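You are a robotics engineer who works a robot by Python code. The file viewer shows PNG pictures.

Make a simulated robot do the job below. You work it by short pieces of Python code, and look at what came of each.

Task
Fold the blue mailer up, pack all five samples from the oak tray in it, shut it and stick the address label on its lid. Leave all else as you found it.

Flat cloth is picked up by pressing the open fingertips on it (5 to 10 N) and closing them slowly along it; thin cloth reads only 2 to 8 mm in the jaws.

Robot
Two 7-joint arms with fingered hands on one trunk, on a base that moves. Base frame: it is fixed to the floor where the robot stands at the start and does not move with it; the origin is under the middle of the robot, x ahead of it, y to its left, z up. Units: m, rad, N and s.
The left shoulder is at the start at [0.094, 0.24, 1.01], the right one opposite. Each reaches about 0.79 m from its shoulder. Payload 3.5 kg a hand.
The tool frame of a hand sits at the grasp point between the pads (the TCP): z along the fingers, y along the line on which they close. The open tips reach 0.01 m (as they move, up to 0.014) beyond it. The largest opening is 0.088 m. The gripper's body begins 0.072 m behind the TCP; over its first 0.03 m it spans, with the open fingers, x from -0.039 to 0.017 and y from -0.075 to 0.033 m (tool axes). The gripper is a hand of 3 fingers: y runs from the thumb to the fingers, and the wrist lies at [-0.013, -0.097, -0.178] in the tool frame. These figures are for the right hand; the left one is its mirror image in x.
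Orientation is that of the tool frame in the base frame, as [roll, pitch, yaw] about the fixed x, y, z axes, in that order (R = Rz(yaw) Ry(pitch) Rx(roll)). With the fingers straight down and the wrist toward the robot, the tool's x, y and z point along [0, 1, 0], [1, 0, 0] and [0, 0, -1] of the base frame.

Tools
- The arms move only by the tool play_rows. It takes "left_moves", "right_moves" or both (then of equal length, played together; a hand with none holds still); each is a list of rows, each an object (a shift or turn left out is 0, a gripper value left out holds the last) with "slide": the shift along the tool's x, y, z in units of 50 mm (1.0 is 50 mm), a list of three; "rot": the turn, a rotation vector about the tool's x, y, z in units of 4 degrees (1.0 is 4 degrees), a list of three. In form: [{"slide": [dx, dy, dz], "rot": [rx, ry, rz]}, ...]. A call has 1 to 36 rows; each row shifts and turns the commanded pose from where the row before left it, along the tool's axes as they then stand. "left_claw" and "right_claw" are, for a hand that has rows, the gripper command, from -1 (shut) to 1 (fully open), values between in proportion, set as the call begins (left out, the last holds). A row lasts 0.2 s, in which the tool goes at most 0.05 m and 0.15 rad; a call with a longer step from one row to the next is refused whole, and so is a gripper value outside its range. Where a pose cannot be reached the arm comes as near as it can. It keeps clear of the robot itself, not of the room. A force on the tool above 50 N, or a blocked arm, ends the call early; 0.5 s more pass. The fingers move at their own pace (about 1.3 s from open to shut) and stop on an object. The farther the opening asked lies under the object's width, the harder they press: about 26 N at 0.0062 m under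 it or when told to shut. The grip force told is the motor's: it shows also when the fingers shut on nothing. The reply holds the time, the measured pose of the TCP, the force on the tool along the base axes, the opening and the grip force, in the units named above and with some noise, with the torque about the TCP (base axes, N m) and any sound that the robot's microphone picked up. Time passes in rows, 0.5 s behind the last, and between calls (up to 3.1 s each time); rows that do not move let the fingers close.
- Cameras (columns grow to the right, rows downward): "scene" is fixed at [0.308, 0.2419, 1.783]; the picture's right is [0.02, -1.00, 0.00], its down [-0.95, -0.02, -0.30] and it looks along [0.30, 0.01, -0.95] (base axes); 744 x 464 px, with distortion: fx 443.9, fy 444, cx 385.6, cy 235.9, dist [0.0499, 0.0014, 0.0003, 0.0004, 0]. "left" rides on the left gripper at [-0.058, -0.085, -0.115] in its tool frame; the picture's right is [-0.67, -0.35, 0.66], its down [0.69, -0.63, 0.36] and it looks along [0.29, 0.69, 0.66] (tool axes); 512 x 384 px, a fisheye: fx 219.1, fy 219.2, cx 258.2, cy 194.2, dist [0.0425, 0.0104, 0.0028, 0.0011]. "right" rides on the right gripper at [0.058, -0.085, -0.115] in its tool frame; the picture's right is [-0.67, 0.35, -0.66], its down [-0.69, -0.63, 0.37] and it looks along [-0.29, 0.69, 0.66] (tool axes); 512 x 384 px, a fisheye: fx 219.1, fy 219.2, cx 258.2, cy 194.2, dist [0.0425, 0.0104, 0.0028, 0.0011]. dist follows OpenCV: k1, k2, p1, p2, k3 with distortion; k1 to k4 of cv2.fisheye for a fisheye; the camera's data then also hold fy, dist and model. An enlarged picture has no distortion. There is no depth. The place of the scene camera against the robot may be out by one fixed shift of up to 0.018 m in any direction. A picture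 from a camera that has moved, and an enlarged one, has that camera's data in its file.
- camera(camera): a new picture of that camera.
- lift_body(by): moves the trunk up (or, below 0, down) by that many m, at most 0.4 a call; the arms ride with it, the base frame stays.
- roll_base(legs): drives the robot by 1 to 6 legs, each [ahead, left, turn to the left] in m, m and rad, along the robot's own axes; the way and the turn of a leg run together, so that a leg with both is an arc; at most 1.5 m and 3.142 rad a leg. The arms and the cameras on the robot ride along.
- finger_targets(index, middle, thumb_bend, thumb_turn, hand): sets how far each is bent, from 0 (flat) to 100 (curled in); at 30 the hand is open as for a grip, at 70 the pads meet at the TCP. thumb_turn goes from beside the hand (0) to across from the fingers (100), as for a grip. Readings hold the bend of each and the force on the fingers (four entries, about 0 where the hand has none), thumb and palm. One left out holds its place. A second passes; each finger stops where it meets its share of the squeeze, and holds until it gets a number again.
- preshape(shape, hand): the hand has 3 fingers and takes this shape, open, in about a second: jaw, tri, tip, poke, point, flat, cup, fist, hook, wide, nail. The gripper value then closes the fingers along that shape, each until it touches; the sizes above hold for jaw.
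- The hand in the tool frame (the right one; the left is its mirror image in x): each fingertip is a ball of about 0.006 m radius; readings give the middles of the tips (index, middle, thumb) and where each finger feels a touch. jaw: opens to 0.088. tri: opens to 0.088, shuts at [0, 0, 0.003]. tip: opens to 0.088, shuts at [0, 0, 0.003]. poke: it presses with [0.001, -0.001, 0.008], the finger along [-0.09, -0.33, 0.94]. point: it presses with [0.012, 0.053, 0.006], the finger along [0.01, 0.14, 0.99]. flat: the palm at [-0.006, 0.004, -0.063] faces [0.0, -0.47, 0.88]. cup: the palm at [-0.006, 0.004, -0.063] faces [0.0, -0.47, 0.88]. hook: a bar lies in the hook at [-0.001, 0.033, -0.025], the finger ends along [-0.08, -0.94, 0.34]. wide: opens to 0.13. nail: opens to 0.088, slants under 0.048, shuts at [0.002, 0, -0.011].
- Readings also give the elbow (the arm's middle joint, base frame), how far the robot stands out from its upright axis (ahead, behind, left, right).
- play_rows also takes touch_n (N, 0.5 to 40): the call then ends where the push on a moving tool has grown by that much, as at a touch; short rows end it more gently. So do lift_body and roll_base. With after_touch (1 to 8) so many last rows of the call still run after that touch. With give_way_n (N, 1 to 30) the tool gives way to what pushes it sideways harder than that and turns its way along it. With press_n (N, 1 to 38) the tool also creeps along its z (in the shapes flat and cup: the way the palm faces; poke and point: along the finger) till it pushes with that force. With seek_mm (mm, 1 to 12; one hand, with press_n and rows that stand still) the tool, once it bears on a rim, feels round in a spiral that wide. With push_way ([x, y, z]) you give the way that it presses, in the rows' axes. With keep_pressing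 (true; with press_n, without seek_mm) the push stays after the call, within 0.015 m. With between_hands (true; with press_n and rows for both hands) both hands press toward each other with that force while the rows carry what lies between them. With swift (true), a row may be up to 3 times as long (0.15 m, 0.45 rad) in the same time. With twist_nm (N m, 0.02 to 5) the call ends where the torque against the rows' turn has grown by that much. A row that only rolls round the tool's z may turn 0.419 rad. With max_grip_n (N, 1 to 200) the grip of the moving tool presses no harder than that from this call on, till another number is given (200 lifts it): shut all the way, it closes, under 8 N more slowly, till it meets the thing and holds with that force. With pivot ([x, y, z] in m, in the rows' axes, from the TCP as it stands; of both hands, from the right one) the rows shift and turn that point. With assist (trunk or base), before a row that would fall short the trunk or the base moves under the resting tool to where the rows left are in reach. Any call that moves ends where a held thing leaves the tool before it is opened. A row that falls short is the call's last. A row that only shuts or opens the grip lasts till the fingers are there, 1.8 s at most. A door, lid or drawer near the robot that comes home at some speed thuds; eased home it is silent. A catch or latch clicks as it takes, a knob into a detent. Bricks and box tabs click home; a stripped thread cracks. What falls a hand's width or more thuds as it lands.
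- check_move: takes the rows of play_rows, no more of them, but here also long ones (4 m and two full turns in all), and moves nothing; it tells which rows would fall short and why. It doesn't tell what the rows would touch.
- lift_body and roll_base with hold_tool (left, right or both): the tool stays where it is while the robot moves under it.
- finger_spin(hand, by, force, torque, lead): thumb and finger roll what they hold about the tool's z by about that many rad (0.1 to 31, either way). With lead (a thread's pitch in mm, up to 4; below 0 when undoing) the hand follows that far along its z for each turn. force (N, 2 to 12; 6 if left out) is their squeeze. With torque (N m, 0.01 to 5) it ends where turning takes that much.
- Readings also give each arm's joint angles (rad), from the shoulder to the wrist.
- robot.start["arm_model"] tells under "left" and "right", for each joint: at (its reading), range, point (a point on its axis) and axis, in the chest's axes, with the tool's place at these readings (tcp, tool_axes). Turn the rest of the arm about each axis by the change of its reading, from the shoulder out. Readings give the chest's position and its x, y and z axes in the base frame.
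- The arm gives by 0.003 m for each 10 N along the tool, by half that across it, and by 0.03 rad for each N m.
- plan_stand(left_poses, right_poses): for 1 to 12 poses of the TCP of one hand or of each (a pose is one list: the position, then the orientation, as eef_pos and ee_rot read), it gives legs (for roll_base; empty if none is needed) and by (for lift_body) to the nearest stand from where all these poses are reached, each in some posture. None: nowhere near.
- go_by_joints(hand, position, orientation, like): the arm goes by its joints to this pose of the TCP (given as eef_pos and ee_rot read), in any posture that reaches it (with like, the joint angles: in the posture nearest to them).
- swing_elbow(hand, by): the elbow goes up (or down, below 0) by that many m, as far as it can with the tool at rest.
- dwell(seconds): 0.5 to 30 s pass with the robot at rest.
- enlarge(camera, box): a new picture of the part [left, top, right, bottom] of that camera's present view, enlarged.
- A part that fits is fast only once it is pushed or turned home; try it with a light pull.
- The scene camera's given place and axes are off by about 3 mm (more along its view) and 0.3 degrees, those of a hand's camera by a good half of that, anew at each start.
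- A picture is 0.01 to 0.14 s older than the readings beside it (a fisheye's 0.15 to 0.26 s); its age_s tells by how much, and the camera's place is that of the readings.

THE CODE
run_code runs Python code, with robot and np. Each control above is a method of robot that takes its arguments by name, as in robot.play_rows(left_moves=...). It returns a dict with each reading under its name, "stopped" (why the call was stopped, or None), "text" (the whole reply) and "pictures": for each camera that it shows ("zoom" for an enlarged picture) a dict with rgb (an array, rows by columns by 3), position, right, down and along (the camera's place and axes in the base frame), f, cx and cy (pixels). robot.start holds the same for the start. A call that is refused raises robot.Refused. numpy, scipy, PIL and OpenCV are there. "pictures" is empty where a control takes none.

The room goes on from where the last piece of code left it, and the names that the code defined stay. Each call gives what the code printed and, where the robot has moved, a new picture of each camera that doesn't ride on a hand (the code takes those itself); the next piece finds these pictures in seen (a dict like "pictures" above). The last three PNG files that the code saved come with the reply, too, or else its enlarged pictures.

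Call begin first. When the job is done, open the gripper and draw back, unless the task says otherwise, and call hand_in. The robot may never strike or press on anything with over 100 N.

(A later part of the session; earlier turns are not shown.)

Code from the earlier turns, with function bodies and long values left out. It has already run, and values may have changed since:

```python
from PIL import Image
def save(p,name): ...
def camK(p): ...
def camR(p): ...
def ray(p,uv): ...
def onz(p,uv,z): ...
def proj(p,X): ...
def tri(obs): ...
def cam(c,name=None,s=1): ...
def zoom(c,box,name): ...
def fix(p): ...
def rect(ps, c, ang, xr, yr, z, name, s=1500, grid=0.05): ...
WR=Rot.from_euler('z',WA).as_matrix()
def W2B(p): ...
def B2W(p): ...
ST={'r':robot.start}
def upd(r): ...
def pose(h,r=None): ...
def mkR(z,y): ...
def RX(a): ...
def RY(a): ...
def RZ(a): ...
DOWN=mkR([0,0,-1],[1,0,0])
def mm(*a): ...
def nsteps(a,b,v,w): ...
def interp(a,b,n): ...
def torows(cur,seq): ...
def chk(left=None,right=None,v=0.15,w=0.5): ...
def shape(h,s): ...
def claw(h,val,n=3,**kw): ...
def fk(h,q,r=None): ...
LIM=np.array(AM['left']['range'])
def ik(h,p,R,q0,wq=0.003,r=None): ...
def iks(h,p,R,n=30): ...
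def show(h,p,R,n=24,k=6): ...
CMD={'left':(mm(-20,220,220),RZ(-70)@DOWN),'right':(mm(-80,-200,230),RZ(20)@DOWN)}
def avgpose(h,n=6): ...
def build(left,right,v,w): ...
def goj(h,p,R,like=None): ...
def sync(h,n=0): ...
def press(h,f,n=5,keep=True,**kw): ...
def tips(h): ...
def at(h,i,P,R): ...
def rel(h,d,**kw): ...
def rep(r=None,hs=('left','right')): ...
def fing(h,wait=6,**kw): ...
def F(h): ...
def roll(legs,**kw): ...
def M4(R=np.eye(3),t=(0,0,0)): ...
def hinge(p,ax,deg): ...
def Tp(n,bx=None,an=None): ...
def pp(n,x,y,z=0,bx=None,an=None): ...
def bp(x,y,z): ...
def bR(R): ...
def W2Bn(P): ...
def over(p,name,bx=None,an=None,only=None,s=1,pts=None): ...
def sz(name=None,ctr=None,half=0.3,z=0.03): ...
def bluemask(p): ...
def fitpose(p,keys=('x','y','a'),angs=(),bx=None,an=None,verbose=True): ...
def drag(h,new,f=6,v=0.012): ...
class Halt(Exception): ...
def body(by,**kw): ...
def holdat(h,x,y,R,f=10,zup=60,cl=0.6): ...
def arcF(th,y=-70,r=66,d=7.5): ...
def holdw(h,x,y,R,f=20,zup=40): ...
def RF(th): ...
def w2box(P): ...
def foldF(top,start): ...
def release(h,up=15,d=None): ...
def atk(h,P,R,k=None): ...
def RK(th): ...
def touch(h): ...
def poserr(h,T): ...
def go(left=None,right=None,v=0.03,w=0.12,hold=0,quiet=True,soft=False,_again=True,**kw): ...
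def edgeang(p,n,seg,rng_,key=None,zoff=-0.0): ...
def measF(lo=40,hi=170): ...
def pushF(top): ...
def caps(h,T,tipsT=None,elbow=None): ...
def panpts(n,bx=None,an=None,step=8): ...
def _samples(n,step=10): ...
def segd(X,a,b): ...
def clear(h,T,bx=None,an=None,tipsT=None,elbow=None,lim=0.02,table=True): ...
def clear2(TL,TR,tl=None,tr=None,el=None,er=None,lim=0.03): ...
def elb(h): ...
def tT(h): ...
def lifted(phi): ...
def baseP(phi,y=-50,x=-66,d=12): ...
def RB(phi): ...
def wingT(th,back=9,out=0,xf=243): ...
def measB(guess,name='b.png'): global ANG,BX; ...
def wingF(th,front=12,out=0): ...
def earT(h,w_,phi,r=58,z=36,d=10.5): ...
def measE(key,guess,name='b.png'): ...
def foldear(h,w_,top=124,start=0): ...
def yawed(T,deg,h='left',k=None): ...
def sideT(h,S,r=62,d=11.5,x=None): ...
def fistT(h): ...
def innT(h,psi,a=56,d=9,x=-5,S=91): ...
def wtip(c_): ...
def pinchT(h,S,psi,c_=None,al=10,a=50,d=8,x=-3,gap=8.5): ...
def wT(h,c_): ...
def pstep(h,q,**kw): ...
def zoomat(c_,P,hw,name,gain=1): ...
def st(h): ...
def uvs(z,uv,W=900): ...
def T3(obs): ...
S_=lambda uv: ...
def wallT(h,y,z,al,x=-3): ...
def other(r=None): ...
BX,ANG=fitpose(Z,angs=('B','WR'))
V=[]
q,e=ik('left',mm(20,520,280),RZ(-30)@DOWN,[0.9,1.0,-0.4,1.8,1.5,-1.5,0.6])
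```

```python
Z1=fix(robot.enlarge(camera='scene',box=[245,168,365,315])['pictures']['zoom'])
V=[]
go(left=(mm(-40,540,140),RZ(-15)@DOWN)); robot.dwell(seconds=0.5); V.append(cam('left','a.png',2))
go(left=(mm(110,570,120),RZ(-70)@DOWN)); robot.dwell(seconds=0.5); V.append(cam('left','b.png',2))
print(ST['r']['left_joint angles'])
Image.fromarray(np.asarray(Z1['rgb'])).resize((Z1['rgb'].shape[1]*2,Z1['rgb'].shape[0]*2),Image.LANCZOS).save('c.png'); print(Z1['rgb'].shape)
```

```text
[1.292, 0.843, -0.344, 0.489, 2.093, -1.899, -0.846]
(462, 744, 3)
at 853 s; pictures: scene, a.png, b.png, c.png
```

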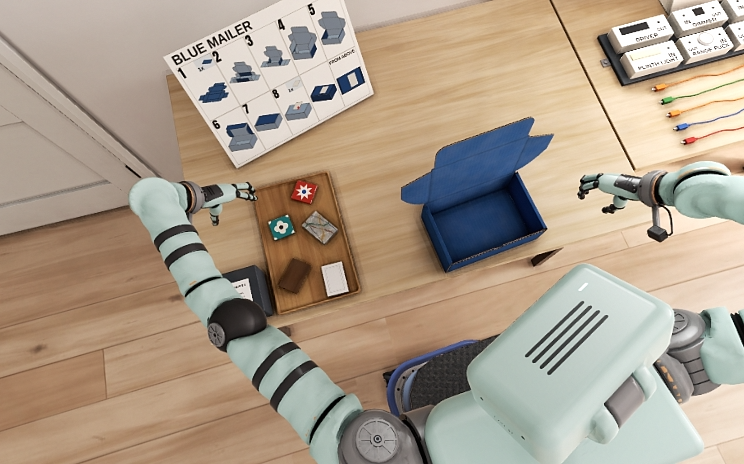

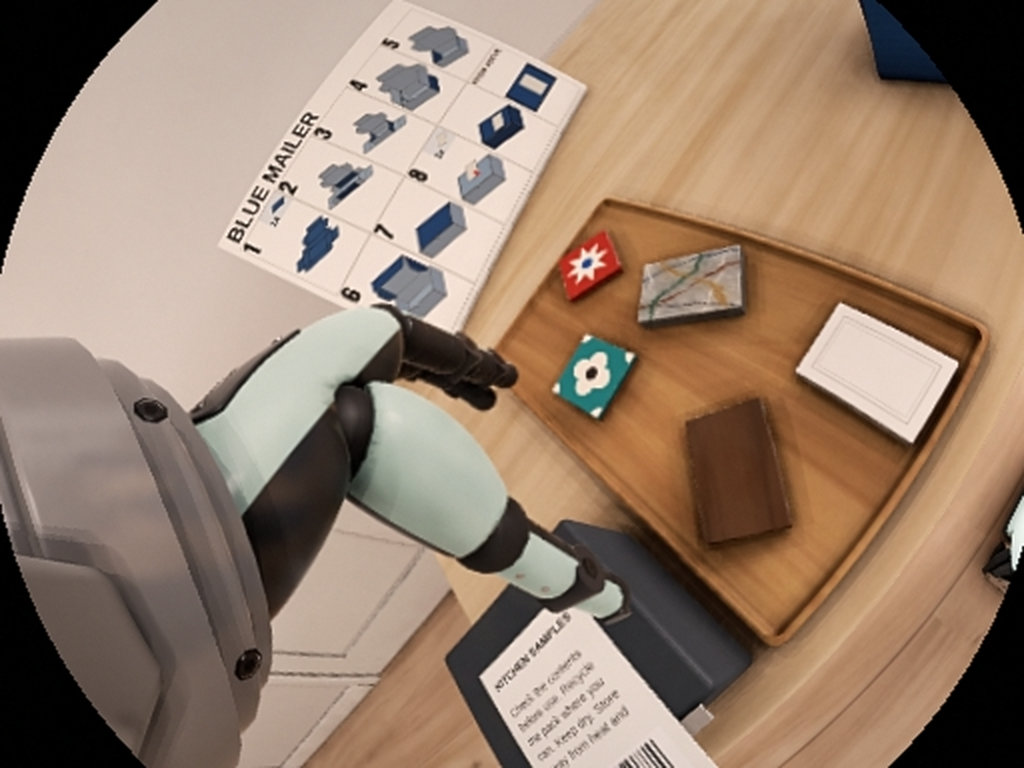

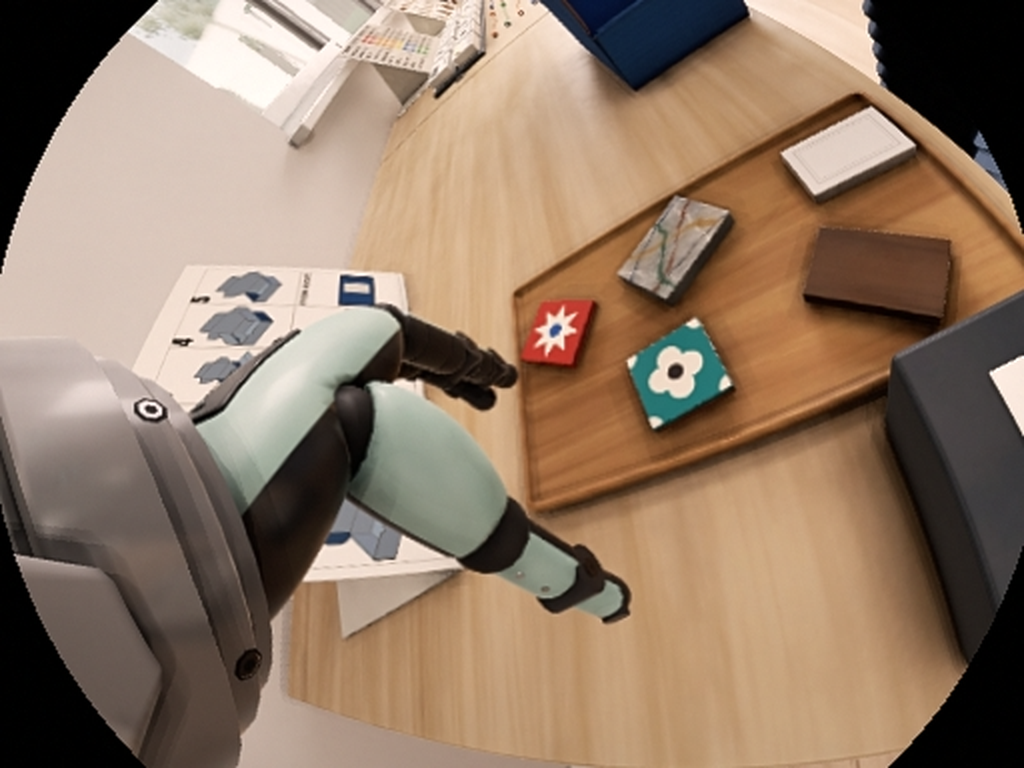

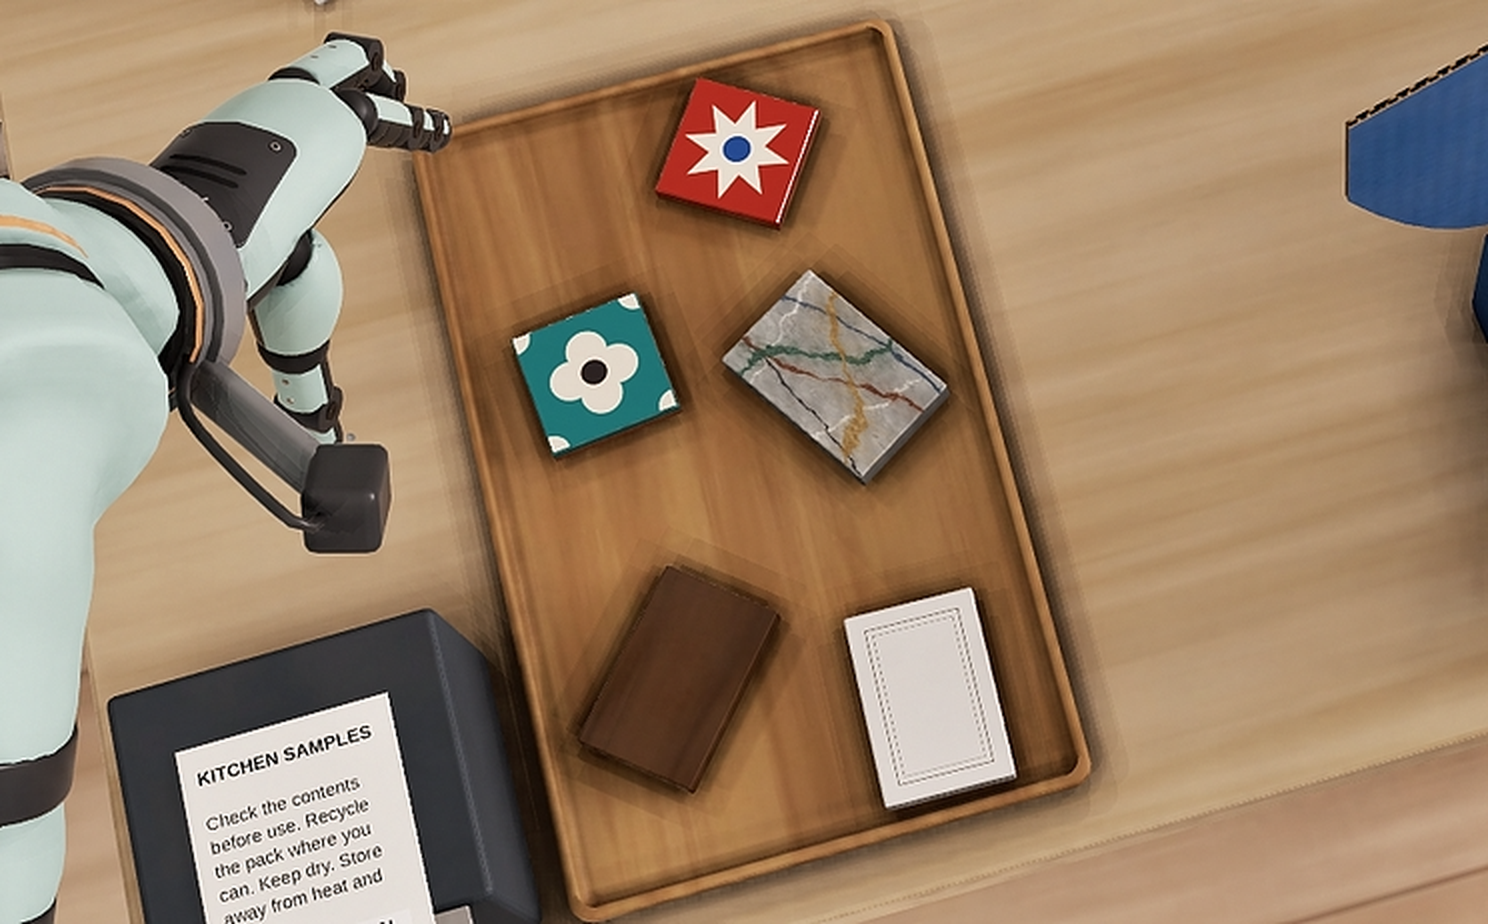

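```python
h2=lambda uv:((uv[0]+0.5)/2-0.5,(uv[1]+0.5)/2-0.5)
def TW(obs):
    X,e=tri(obs); return B2W(X)*1000,np.array(e)*1000
D={'redc':[(737,149),(587,264),(556,331)],'tealc':[(593,372),(592,374),(675,371)],
 'mar0':[(809,270),(643,266),(618,273)],'mar1':[(946,384),(741,245),(675,195)],'mar2':[(862,476),(742,307),(730,210)],'mar3':[(724,359),(639,321),(669,299)],
 'bro0':[(668,567),(686,423),(805,293)],'bro1':[(778,612),(762,398),(821,228)],'bro2':[(692,789),(791,526),(951,240)],'bro3':[(581,737),(707,545),(943,315)],
 'whi0':[(844,620),(797,371),(815,194)],'whi1':[(971,588),(841,304),(781,154)],'whi2':[(1014,775),(958,363),(871,108)],'whi3':[(886,808),(911,441),(915,146)]}
for k,(s,a_,b_) in D.items():
    X,e=TW([(Z1,h2(s)),(V[0],h2(a_)),(V[1],h2(b_))]); X2,e2=TW([(V[0],h2(a_)),(V[1],h2(b_))])
    print(k,np.round(X,1),np.round(e,1),'| hand only',np.round(X2,1),np.round(e2,1))
# dispenser corner and label corners
print(TW([(Z1,h2((430,610))),(V[0],h2((565,521))),(V[1],h2((896,358)))]))
print(TW([(Z1,h2((387,692))),(V[1],h2((991,373)))]))
print(TW([(Z1,h2((176,753))),(V[0],h2((480,676)))]))
# tray rim corners
for s,a_,b_ in [((880,24),(606,201),(516,294)),((1082,772),(987,326),(860,94))]:
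    print('tray',TW([(Z1,h2(s)),(V[0],h2(a_)),(V[1],h2(b_))]))
```

```text
redc [150.4 420.2  17.6] [0.9 0.1 0.8] | hand only [149.6 420.5  17.9] [0.3 0.3]
tealc [ 76.3 499.1  19.1] [1.3 1.2 0.5] | hand only [ 76.5 498.2  17.9] [0.4 0.4]
mar0 [ 89.1 407.8  21.9] [0.7 0.5 0.7] | hand only [ 88.2 408.8  22.9] [0.2 0.2]
mar1 [ 25.5 369.2  20.9] [1.  1.4 0.6] | hand only [ 25.6 367.7  19.5] [0.7 0.7]
mar2 [  0.2 411.7  20.7] [0.7 0.9 0.3] | hand only [ -0.  411.2  20.1] [0.5 0.5]
mar3 [ 64.2 449.4  20.3] [0.9 0.8 1.2] | hand only [ 63.8 449.2  20. ] [0.9 0.9]
bro0 [ -9.1 492.8  18.2] [0.6 0.6 0.3] | hand only [ -9.1 492.2  17.5] [0.2 0.2]
bro1 [-40.1 457.4  15.8] [1.1 1.3 0.4] | hand only [-40.3 456.1  14. ] [0.2 0.2]
bro2 [-94.8 507.   16.4] [1.  0.5 0.8] | hand only [-94.7 506.4  15.8] [0.3 0.3]
bro3 [-63.5 541.4  18.5] [1.  1.1 0.5] | hand only [-64.  541.   17.4] [0.5 0.5]
whi0 [-51.2 434.2  17.9] [0.8 0.7 0.8] | hand only [-51.1 433.2  16.7] [0.4 0.4]
whi1 [-54.4 384.6  15.7] [0.5 0.7 0.6] | hand only [-54.4 383.5  14.6] [0.3 0.3]
whi2 [-128.2  390.3   15.3] [1.5 0.4 1.3] | hand only [-128.   389.    14.3] [0.4 0.4]
whi3 [-124.5  439.4   16.2] [1.9 0.9 1.1] | hand only [-124.1  438.2   15.4] [0.1 0.1]
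(array([-15.691 , 571.264 ,  75.5399]), array([1.5297, 1.2236, 0.5255]))
(array([-40.4532, 592.8519,  80.2866]), array([0.8045, 0.8045]))
(array([-35.2056, 672.1067,  72.2376]), array([0.3603, 0.3603]))
tray (array([186.9927, 349.3173,  11.4787]), array([1.8645, 0.4678, 1.7435]))
tray (array([-135.2469,  365.1223,   12.1909]), array([1.707 , 3.0235, 1.7508]))
at 853 s; pictures: none, as the robot has not moved
```

```python
SC={'red':([(697,79),(819,110),(778,222),(656,190)],17.7),'teal':([(513,340),(635,293),(679,405),(555,455)],18),
    'marble':([(809,270),(946,384),(862,476),(724,359)],20.7),'brown':([(668,567),(778,612),(692,789),(581,737)],17),'white':([(844,620),(971,588),(1014,775),(886,808)],16.3)}
SM={}
for k,(uv,z) in SC.items():
    P=np.array([B2W(x) for x in onz(Z1,[h2(u) for u in uv],0.720+z/1000)])*1000
    e1=(P[1]-P[0]+P[2]-P[3])[:2]/2; e2=(P[2]-P[1]+P[3]-P[0])[:2]/2
    SM[k]=dict(c=P.mean(0),e1=e1,e2=e2)
    print(k,np.round(P.mean(0),1),'e1 %.1f @%.1f'%(np.linalg.norm(e1),np.degrees(np.arctan2(e1[1],e1[0]))),'e2 %.1f @%.1f'%(np.linalg.norm(e2),np.degrees(np.arctan2(e2[1],e2[0]))))
for uv in [(868,38),(1068,765),(590,900),(428,150)]:
    print('tray inner',np.round(B2W(onz(Z1,h2(uv),0.730)[0])*1000))
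q0=[1.0,0.9,-0.6,1.4,1.6,-1.2,0.0]
for nm,P,yaw in [('marble',mm(45,410,16),-59),('brown',mm(-52,500,16),-41),('white',mm(-90,412,16),-94),('red',mm(150,420,16),-33),('teal',mm(76,499,16),-2),('teal',mm(76,499,16),-92),
   ('b1',bp(22,-66,12),-88),('b2',bp(22,55,12),-88),('b3',bp(-42,-53,12),-88),('b4',bp(-42,55,12),-88),('b5',bp(22,-5,12),0),('b5up',bp(0,-5,130),0),('b1up',bp(0,-66,130),-88)]:
    q,e=ik('left',P,RZ(yaw)@DOWN,q0); print(nm,np.round(q,2),round(e,4),'margin %.2f'%np.min(np.minimum(q-LIM[:,0],LIM[:,1]-q)),np.round(fk('left',q)[2][3]*1000))
r=claw('left',0.5,n=4); print(r['left_grip_width'],r['left_fingertips'])
r=claw('left',0.15,n=4); print(r['left_grip_width'],r['left_fingertips'])
r=claw('left',1,n=5); print(r['left_grip_width'],r['left_fingertips'])
```

```text
red [150.9 420.3  17.7] e1 52.1 @-124.4 e2 50.9 @145.2
teal [ 76.9 499.4  18. ] e1 51.3 @-85.8 e2 51.5 @-175.7
marble [ 45.6 409.7  20.7] e1 74.1 @-149.4 e2 49.2 @121.0
brown [-51.5 500.5  17. ] e1 47.3 @-132.5 e2 73.6 @137.9
white [-90.1 413.1  16.3] e1 49.8 @-94.3 e2 75.2 @175.5
tray inner [185. 356.  10.]
tray inner [-131.  371.   10.]
tray inner [-122.  556.   10.]
tray inner [196. 540.  10.]
marble [ 0.86  0.86 -0.59  1.4   1.75 -1.22 -0.32] 0.0 margin 1.11 [-260.  608.  206.]
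brown [ 0.42  1.21 -0.43  1.84  1.57 -0.95 -0.  ] 0.0 margin 0.67 [-374.  693.  241.]
white [ 0.64  1.02 -0.54  1.75  2.07 -1.48 -0.69] 0.0 margin 0.76 [-318.  653.  209.]
red [ 1.09  0.69 -0.65  0.96  1.49 -1.05 -0.06] 0.0 margin 0.92 [-203.  547.  224.]
teal [ 0.73  0.87 -0.46  1.52  1.03 -1.24  0.83] 0.0 margin 1.00 [-288.  620.  191.]
teal [ 1.2   0.65 -0.36  0.44  2.04 -1.92 -1.18] 0.0001 margin 0.40 [-182.  532.  252.]
b1 [ 1.38 -0.05 -1.07  0.85  1.59 -1.06 -0.26] 0.0 margin 0.35 [-191.  309.  230.]
b2 [ 1.13  0.3  -0.94  1.38  1.53 -1.27 -0.14] 0.0001 margin 0.70 [-196.  432.  183.]
b3 [ 1.27  0.07 -1.15  1.27  1.4  -1.11  0.08] 0.0 margin 0.47 [-192.  351.  203.]
b4 [ 1.04  0.35 -1.    1.65  1.39 -1.3   0.08] 0.0 margin 0.75 [-213.  452.  164.]
b5 [ 1.2  -0.06 -1.11  1.28  0.81 -1.88  2.  ] 0.0002 margin 0.35 [-216.  322.  184.]
b5up [ 1.48  0.04 -1.11  1.53  1.32 -2.26  2.34] 0.0001 margin 0.44 [-171.  325.  260.]
b1up [ 1.46  0.04 -0.92  1.2   1.59 -1.38  0.12] 0.0 margin 0.44 [-170.  328.  259.]
0.0658 [[-0.005, 0.0394, 0.0039], [0.0089, 0.0397, 0.0031], [0.0, -0.039, 0.0019]]
0.0508 [[-0.0046, 0.032, 0.0044], [0.0094, 0.0308, 0.0028], [0.0002, -0.0324, 0.0022]]
0.0872 [[-0.0057, 0.0472, 0.0037], [0.0092, 0.0505, 0.0041], [-0.0004, -0.0506, 0.0013]]
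at 858 s; pictures: scene
```

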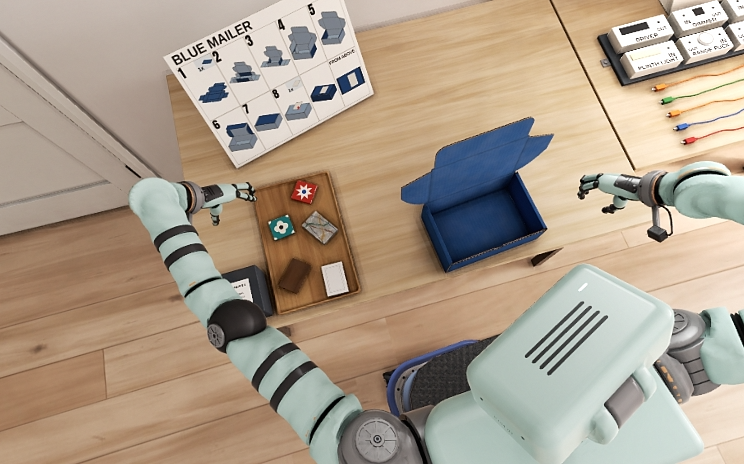

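```python
def cw(w): return float(np.clip(2*w/88-1,-1,1))
def down2(k,yaw,op,dx=0,dy=0,zup=70):
    c=SM[k]['c']; R=RZ(yaw)@DOWN
    off=R@np.array([0.001,0,0])
    P=lambda z:mm(c[0]+dx,c[1]+dy,z)-off
    go(left=(P(max(zup,pose('left')[0][2]*1000)),R),left_claw=cw(op))
    go(left=(P(36),R),v=0.02,hold=1)
    r=go(left=(P(8),R),v=0.003,touch_n=2.5); rep(r,('left',)); print(r['stopped'],touch('left'),r['left_fingertips'])
    return r
r=down2('marble',-59,68,zup=110)
zoomat('left',pose('left')[0],110,'a.png'); p=sz('b.png',ctr=mm(45,410,20),half=0.16)
```

```text
t 864.3 STOP: stopped in row 9 (left hand): the force on the tool changed by as much as was asked; the commanded pose now li
 l p=[ 44.9 409.3  16. ] z=[-0.  0. -1.] y=[ 0.52 -0.86 -0.  ] F=[-0.8  0.4 -1. ] w=0.0669 gf=0.1 ff=[0.0, 0.0, 0.1, 0.0, 0.0, 0.1]
stopped in row 9 (left hand): the force on the tool changed by as much as was asked; the commanded pose now lies on the row's line, as far along as the tool got  [[-0.0051, 0.0403, 0.0028], [0.0093, 0.0396, 0.0032], [-0.0003, -0.041, 0.0016]]
at 864 s; pictures: scene, a.png, b.png
```

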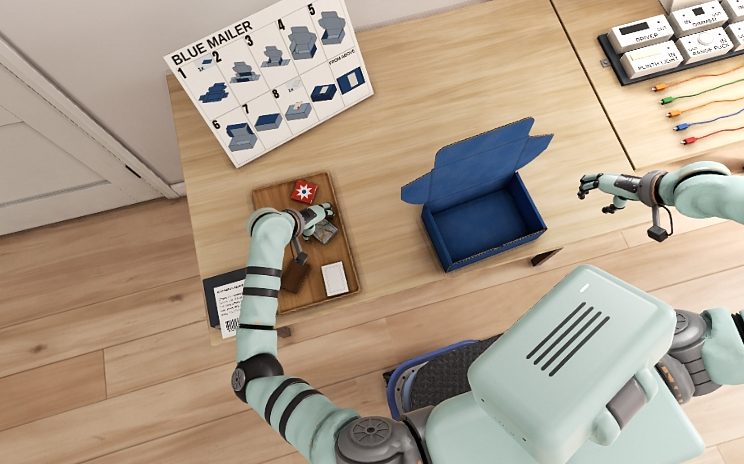

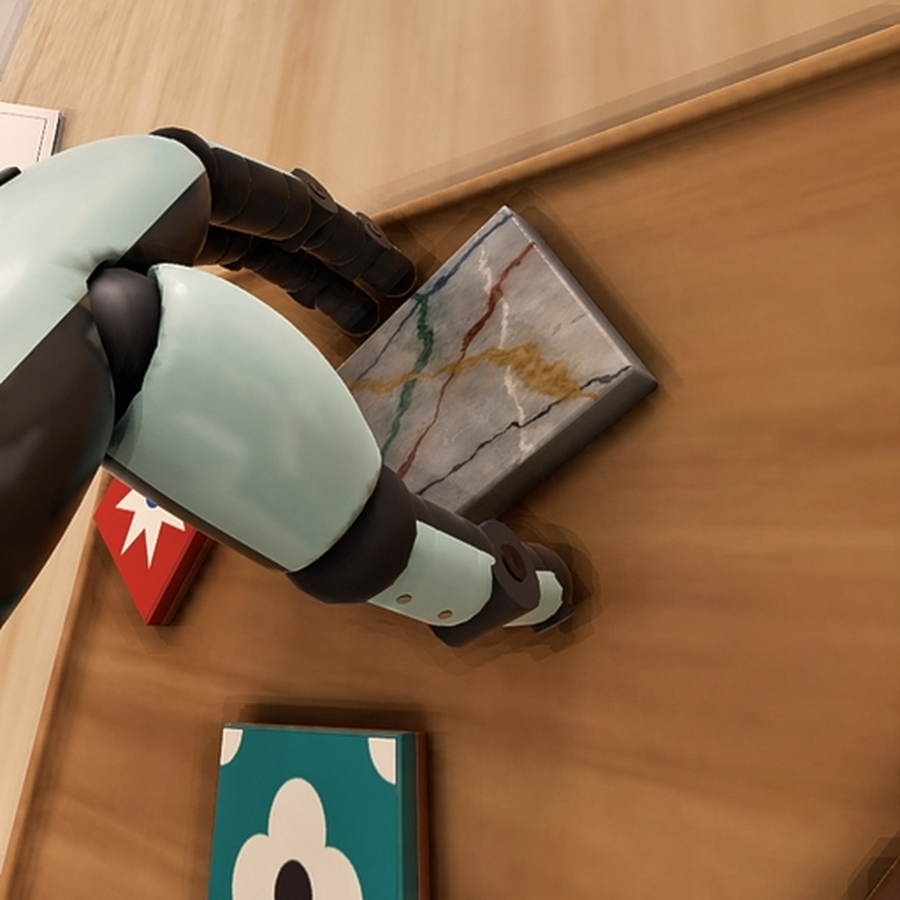

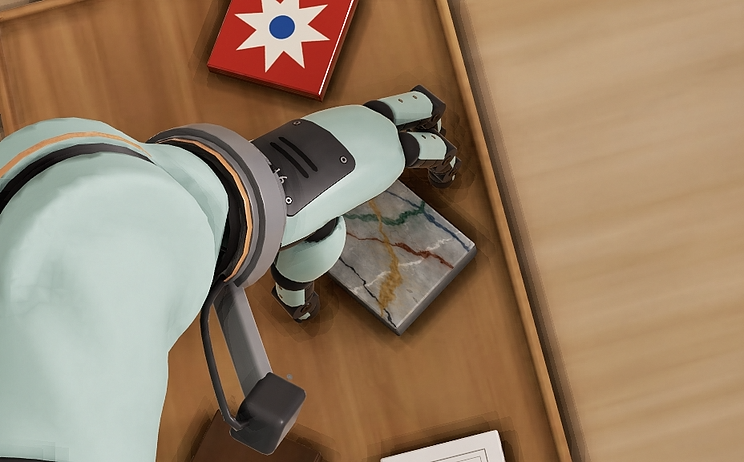

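```python
def grab(f=16,up=0.7,zl=45):
    p,R=CMD['left']; z0=pose('left')[0][2]
    go(left=(np.array([p[0],p[1],z0+up/1000]),R),v=0.003,_again=False)
    r=claw('left',-1,n=5,max_grip_n=f); rep(r,('left',)); zg=pose('left')[0][2]*1000
    p,R=CMD['left']
    r=go(left=(np.array([p[0],p[1],zl/1000]),R),v=0.008,hold=2); rep(r,('left',))
    return zg
zg=grab()
zoomat('left',pose('left')[0],110,'a.png')
print(robot.dwell(seconds=1)['left_ft_force'])
```

```text
t 866.4 
 l p=[ 44.7 409.5  16.5] z=[-0.  0. -1.] y=[ 0.51 -0.86 -0.  ] F=[-0.7 -0.3  0.1] w=0.0428 gf=16.2 ff=[9.8, 5.9, 0.0, 0.1, 15.6, 0.1]
  left_touch: [[-0.0054, 0.0258, 0.0029], [0.0095, 0.0249, 0.0026], [-0.0007, -0.0251, 0.0022]]
t 867.7 
 l p=[ 44.1 409.4  46.1] z=[-0.  0. -1.] y=[ 0.51 -0.86 -0.  ] F=[-1.   0.2  0.1] w=0.0423 gf=16.2 ff=[9.8, 6.0, 0.0, 0.0, 15.8, 0.1]
  left_touch: [[-0.0055, 0.0251, 0.0027], [0.01, 0.0254, 0.0033], [0.0, -0.0252, 0.0018]]
[0.0, -0.8, -1.1]
at 869 s; pictures: scene, a.png
```

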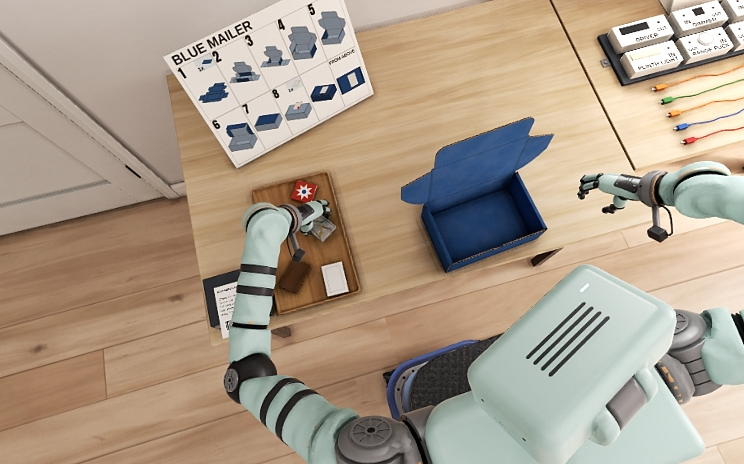

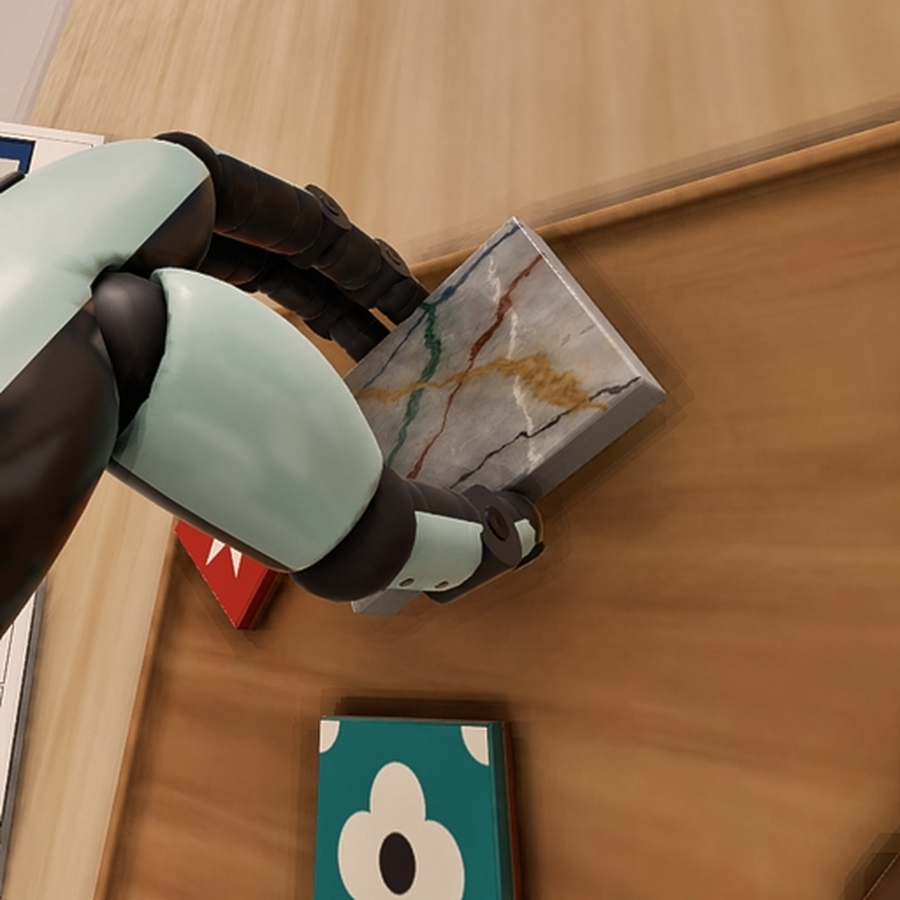

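```python
z=zoomat('left',pose('left')[0],110,'a.png')
def toolpt(z,uv,x,h='left',sc=900):
    k=z['rgb'].shape[1]/sc; d=ray(z,[(uv[0]*k,uv[1]*k)])[0]; p,R=pose(h)
    o=R.T@(B2W(z['position'])-p); d=R.T@(WR.T@d); return (o+d*(x/1000-o[0])/d[0])*1000
for nm,uv,x in [('PIP disc',(322,207),-12),('DIP disc',(392,257),-12),('PIP outer',(318,187),-6),('DIP outer',(392,241),-6),('MCP outer',(185,133),-8),('thumb IP disc',(497,522),-8),('thumb outer',(470,595),-2),('thumb MCP outer',(350,600),-2),('thenar',(200,520),-2)]:
    print(nm,np.round(toolpt(z,uv,x),1))
print(ST['r']['left_bend'],ST['r']['left_fingertips'])
```

```text
PIP disc [-12.  34. -32.]
DIP disc [-12.   29.2 -12.2]
PIP outer [ -6.   60.9 -18.5]
DIP outer [-6.  54.8  6.4]
MCP outer [ -8.   41.5 -61.8]
thumb IP disc [ -8.  -37.3 -16.4]
thumb outer [ -2.  -46.5 -22.8]
thumb MCP outer [ -2.  -49.1 -48.5]
thenar [ -2.  -41.3 -68.3]
[50.0, 49.0, 55.0, 100.0] [[-0.0053, 0.0282, 0.0031], [0.0096, 0.0288, 0.0028], [-0.0002, -0.0278, 0.0014]]
at 869 s; pictures: a.png
```

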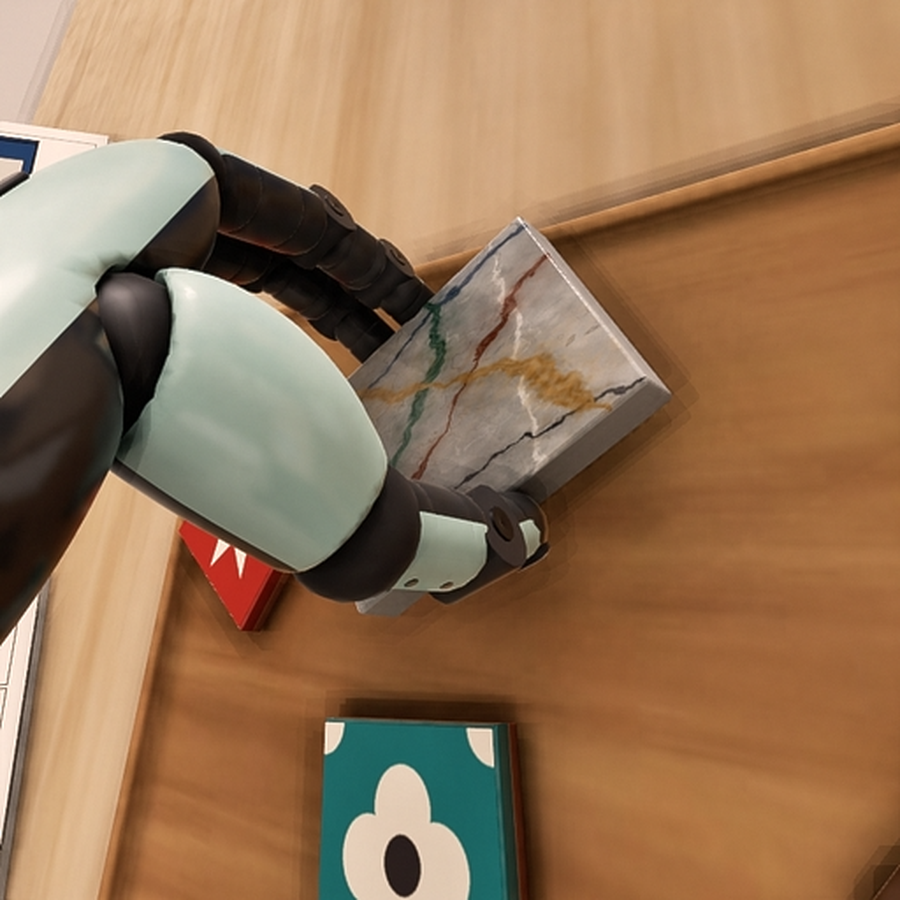

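```python
def carry(x,y,yaw=-90,zend=30):
    p,R=CMD['left']; Rb=bR(RZ(yaw)@DOWN); off=Rb@np.array([0.001,0,0])
    go(left=[(np.array([p[0],p[1],0.085]),R),(mm(-100,310,118),RZ(-75 if yaw<-45 else -20)@DOWN),(bp(-25,max(y,-20),118),Rb),(bp(x,y,112)-off,Rb)],v=0.022,w=0.08,hold=1)
    r=go(left=(bp(x,y,zend)-off,Rb),v=0.005,touch_n=3); rep(r,('left',)); print(np.round(w2box(pose('left')[0]),1))
    return r
print(clear('left',(bp(22,-59,14),bR(RZ(-90)@DOWN)),tipsT=ST['r']['left_fingertips']))
print(clear('left',(bp(22,53,14),bR(RZ(-90)@DOWN)),tipsT=ST['r']['left_fingertips']))
r=carry(22,-59)
zoomat('left',pose('left')[0],130,'a.png',gain=1.3); p=sz('b.png',half=0.22)
```

```text
[(2, 'middle', 'base'), (2, 'thumb', 'base'), (3, 'index', 'TABLE'), (3, 'index', 'base'), (3, 'middle', 'TABLE'), (4, 'thumb', 'TABLE'), (7, 'wrist', 'lid'), (20, 'middle', 'IR')]
[(2, 'index', 'base'), (2, 'middle', 'base'), (2, 'thumb', 'base'), (3, 'index', 'TABLE'), (3, 'middle', 'TABLE'), (4, 'thumb', 'TABLE'), (6, 'wrist', 'lid'), (7, 'wrist', 'WL')]
t 878.8 
 l p=[-54.1 -24.3  31. ] z=[ 0.  0. -1.] y=[ 0.03 -1.   -0.  ] F=[ 0.8 -0.3 -2.1] w=0.0424 gf=15.8 ff=[10.0, 5.5, 0.1, 0.0, 15.4, 0.1]
  left_touch: [[-0.0052, 0.0259, 0.0032], [0.0093, 0.025, 0.0045], [-0.0002, -0.0259, 0.0017]]
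[ 21.3 -58.6  31. ]
at 879 s; pictures: scene, a.png, b.png
```

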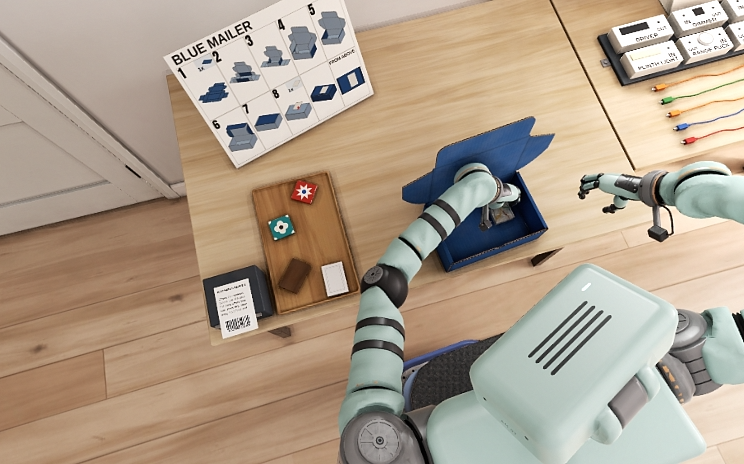

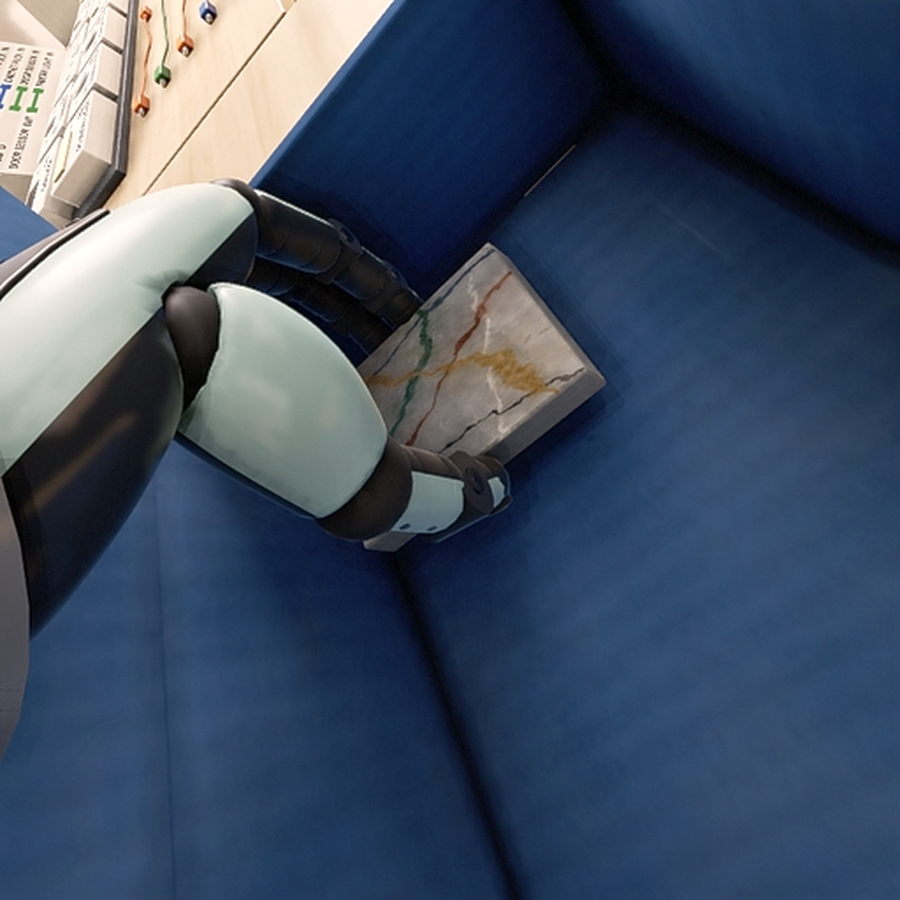

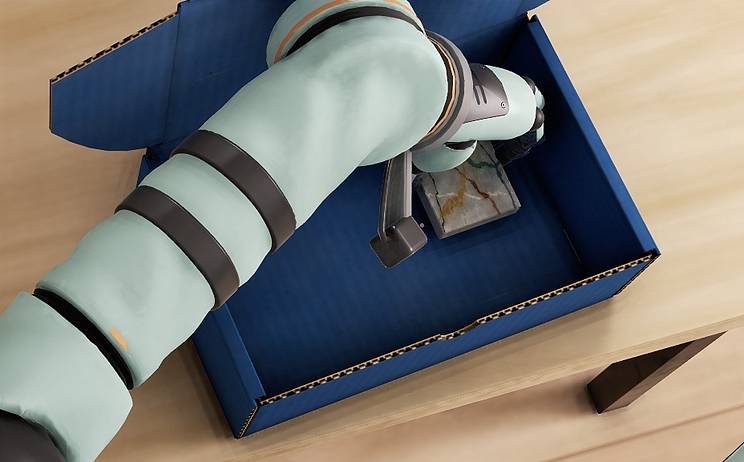

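```python
def setdown(op=60):
    p,R=CMD['left']
    r=go(left=(np.array([p[0],p[1],0.009]),R),v=0.002,touch_n=2.5); rep(r,('left',)); print(np.round(w2box(pose('left')[0]),1))
    r=claw('left',cw(op),n=4); rep(r,('left',))
    pp_=pose('left')[0]
    r=go(left=(np.array([p[0],p[1],0.04]),R),v=0.004,touch_n=4,soft=True)
    if r['stopped']: rep(r,('left',)); raise Halt('touch')
    b_=w2box(p)
    r=go(left=[(bp(min(b_[0],15),b_[1]*0.9,80),R),(bp(-15,b_[1]*0.8,115),R)],v=0.015)
setdown()
go(left=[(bp(-25,60,118),None),(mm(-100,330,110),RZ(-90)@DOWN)])
p=sz('b.png',half=0.36,z=0.12)
b,a=fitpose(p,['x','y','a'],['lid'])
r=down2('white',-94.3,62,dy=1.5,zup=80)
zoomat('left',pose('left')[0],110,'a.png'); sz('c.png',ctr=mm(-90,410,20),half=0.16);
```

```text
t 881.4 STOP: stopped in row 11 (left hand): the force on the tool changed by as much as was asked; the commanded pose now l
 l p=[-53.3 -25.2  14. ] z=[ 0.  0. -1.] y=[ 0.03 -1.   -0.  ] F=[-0.2  0.3  0.5] w=0.0419 gf=15.8 ff=[9.8, 4.9, 0.0, 0.0, 14.6, 0.0]
  left_touch: [[-0.0044, 0.025, 0.003], [0.0101, 0.0244, 0.0037], [-0.0009, -0.0247, 0.0014]]
[ 22.1 -59.4  14. ]
t 883.2 
 l p=[-53.2 -25.1  14. ] z=[ 0.  0. -1.] y=[ 0.04 -1.   -0.  ] F=[-0.2  0.2 -0.1] w=0.0609 gf=0.0 ff=[0.1, 0.2, 0.0, 0.0, 0.0, 0.1]
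{'x': -78.3, 'y': 27.3, 'a': 1.7} {'F': 90.0, 'B': 90.0, 'lid': -6.0, 'WR': -2.0, 'FeR': 90.0, 'BeR': 90.0, 'FeL': 90.0, 'BeL': 90.0, 'SL': 90.0, 'ML': 90.0, 'IL': 90.0, 'SR': 90.0, 'MR': 90.0, 'IR': 90.0, 'WL': -1.0, 'tuck': 1.0}
t 894.4 STOP: stopped in row 9 (left hand): the force on the tool changed by as much as was asked; the commanded pose now li
 l p=[-90.7 414.3  15.5] z=[ 0.   -0.01 -1.  ] y=[-0.08 -1.    0.01] F=[-0.9  0.3  2.6] w=0.0616 gf=0.1 ff=[0.1, 2.7, 0.0, 0.0, 0.0, 0.0]
  left_touch: [-, [0.0083, 0.0372, 0.0092], -]
stopped in row 9 (left hand): the force on the tool changed by as much as was asked; the commanded pose now lies on the row's line, as far along as the tool got [-, [0.0083, 0.0372, 0.0092], -] [[-0.0055, 0.0367, 0.0035], [0.0096, 0.0367, 0.0028], [-0.0005, -0.0377, 0.0016]]
at 894 s; pictures: scene, b.png, a.png, c.png
```

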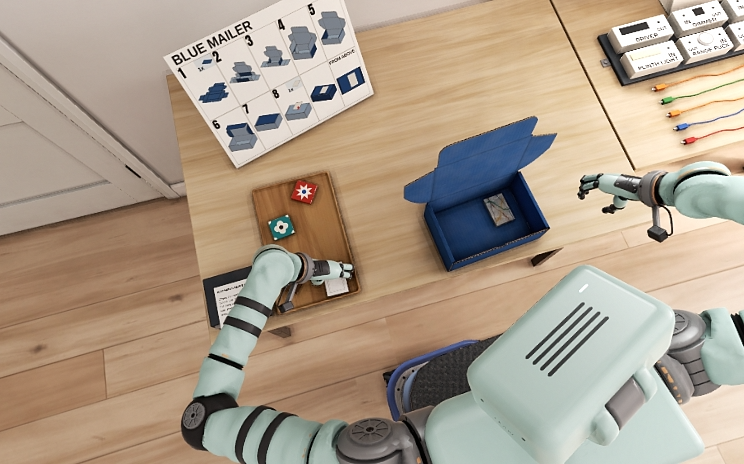

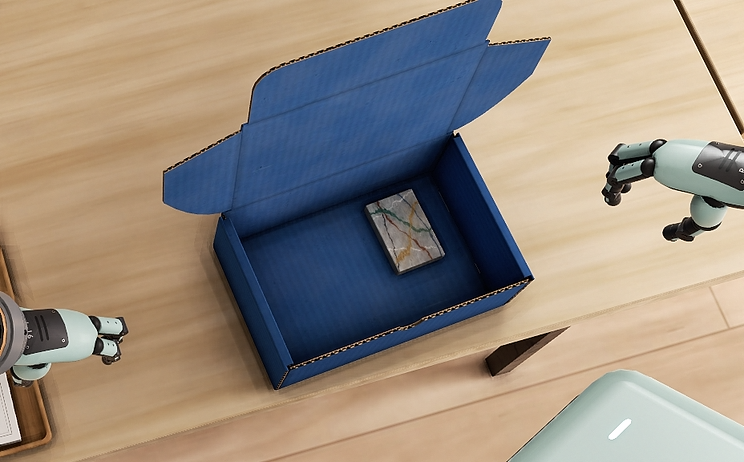

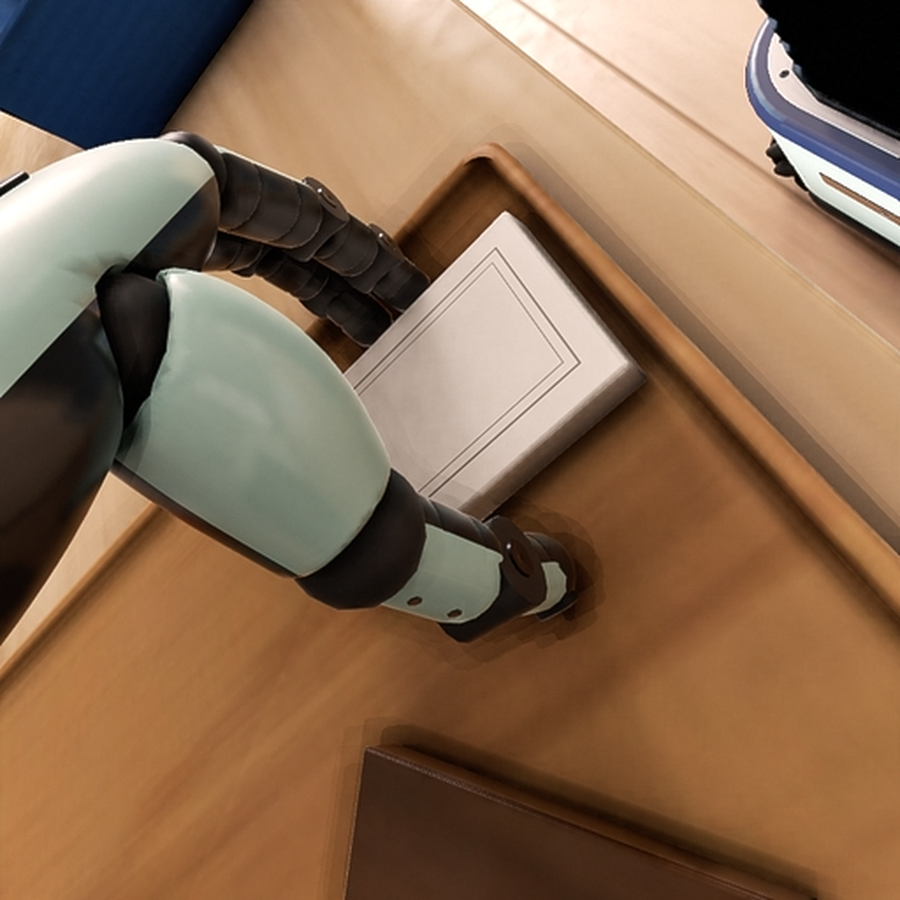

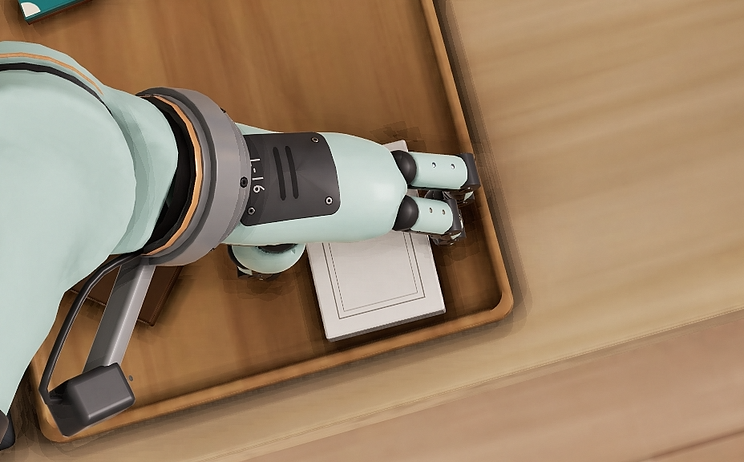

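```python
BX.update(x=b['x'],y=b['y'],a=b['a'])
pz=sz(ctr=mm(-90,410,20),half=0.16); p,R=pose('left')
for uv,z in [((481,186),50),((464,220),50),((232,258),40)]:
    print(np.round(R.T@(B2W(onz(pz,uv,0.72+z/1000)[0])-p)*1000,1))
zg=grab(up=0.5)
zoomat('left',pose('left')[0],110,'a.png')
```

```text
[  2.6  53.9 -34.1]
[ -9.5  44.  -34.2]
[  0.5 -52.1 -24.9]
t 896.6 
 l p=[-89.7 416.1  16.6] z=[-0.   -0.01 -1.  ] y=[-0.08 -1.    0.01] F=[-1.  -0.1  1.4] w=0.0431 gf=16.4 ff=[10.0, 7.4, 0.0, 0.0, 16.4, 0.0]
  left_touch: [[-0.005, 0.0249, 0.004], [0.0093, 0.0257, 0.0047], [0.0, -0.0247, 0.0036]]
t 897.8 
 l p=[-91.3 415.7  45.7] z=[-0.   -0.01 -1.  ] y=[-0.08 -1.    0.01] F=[-0.7 -1.   0.2] w=0.0421 gf=15.6 ff=[10.5, 5.5, 0.0, 0.0, 16.0, 0.0]
  left_touch: [[-0.0047, 0.0248, 0.0036], [0.0101, 0.0246, 0.004], [0.0003, -0.0257, 0.0026]]
at 898 s; pictures: scene, a.png
```

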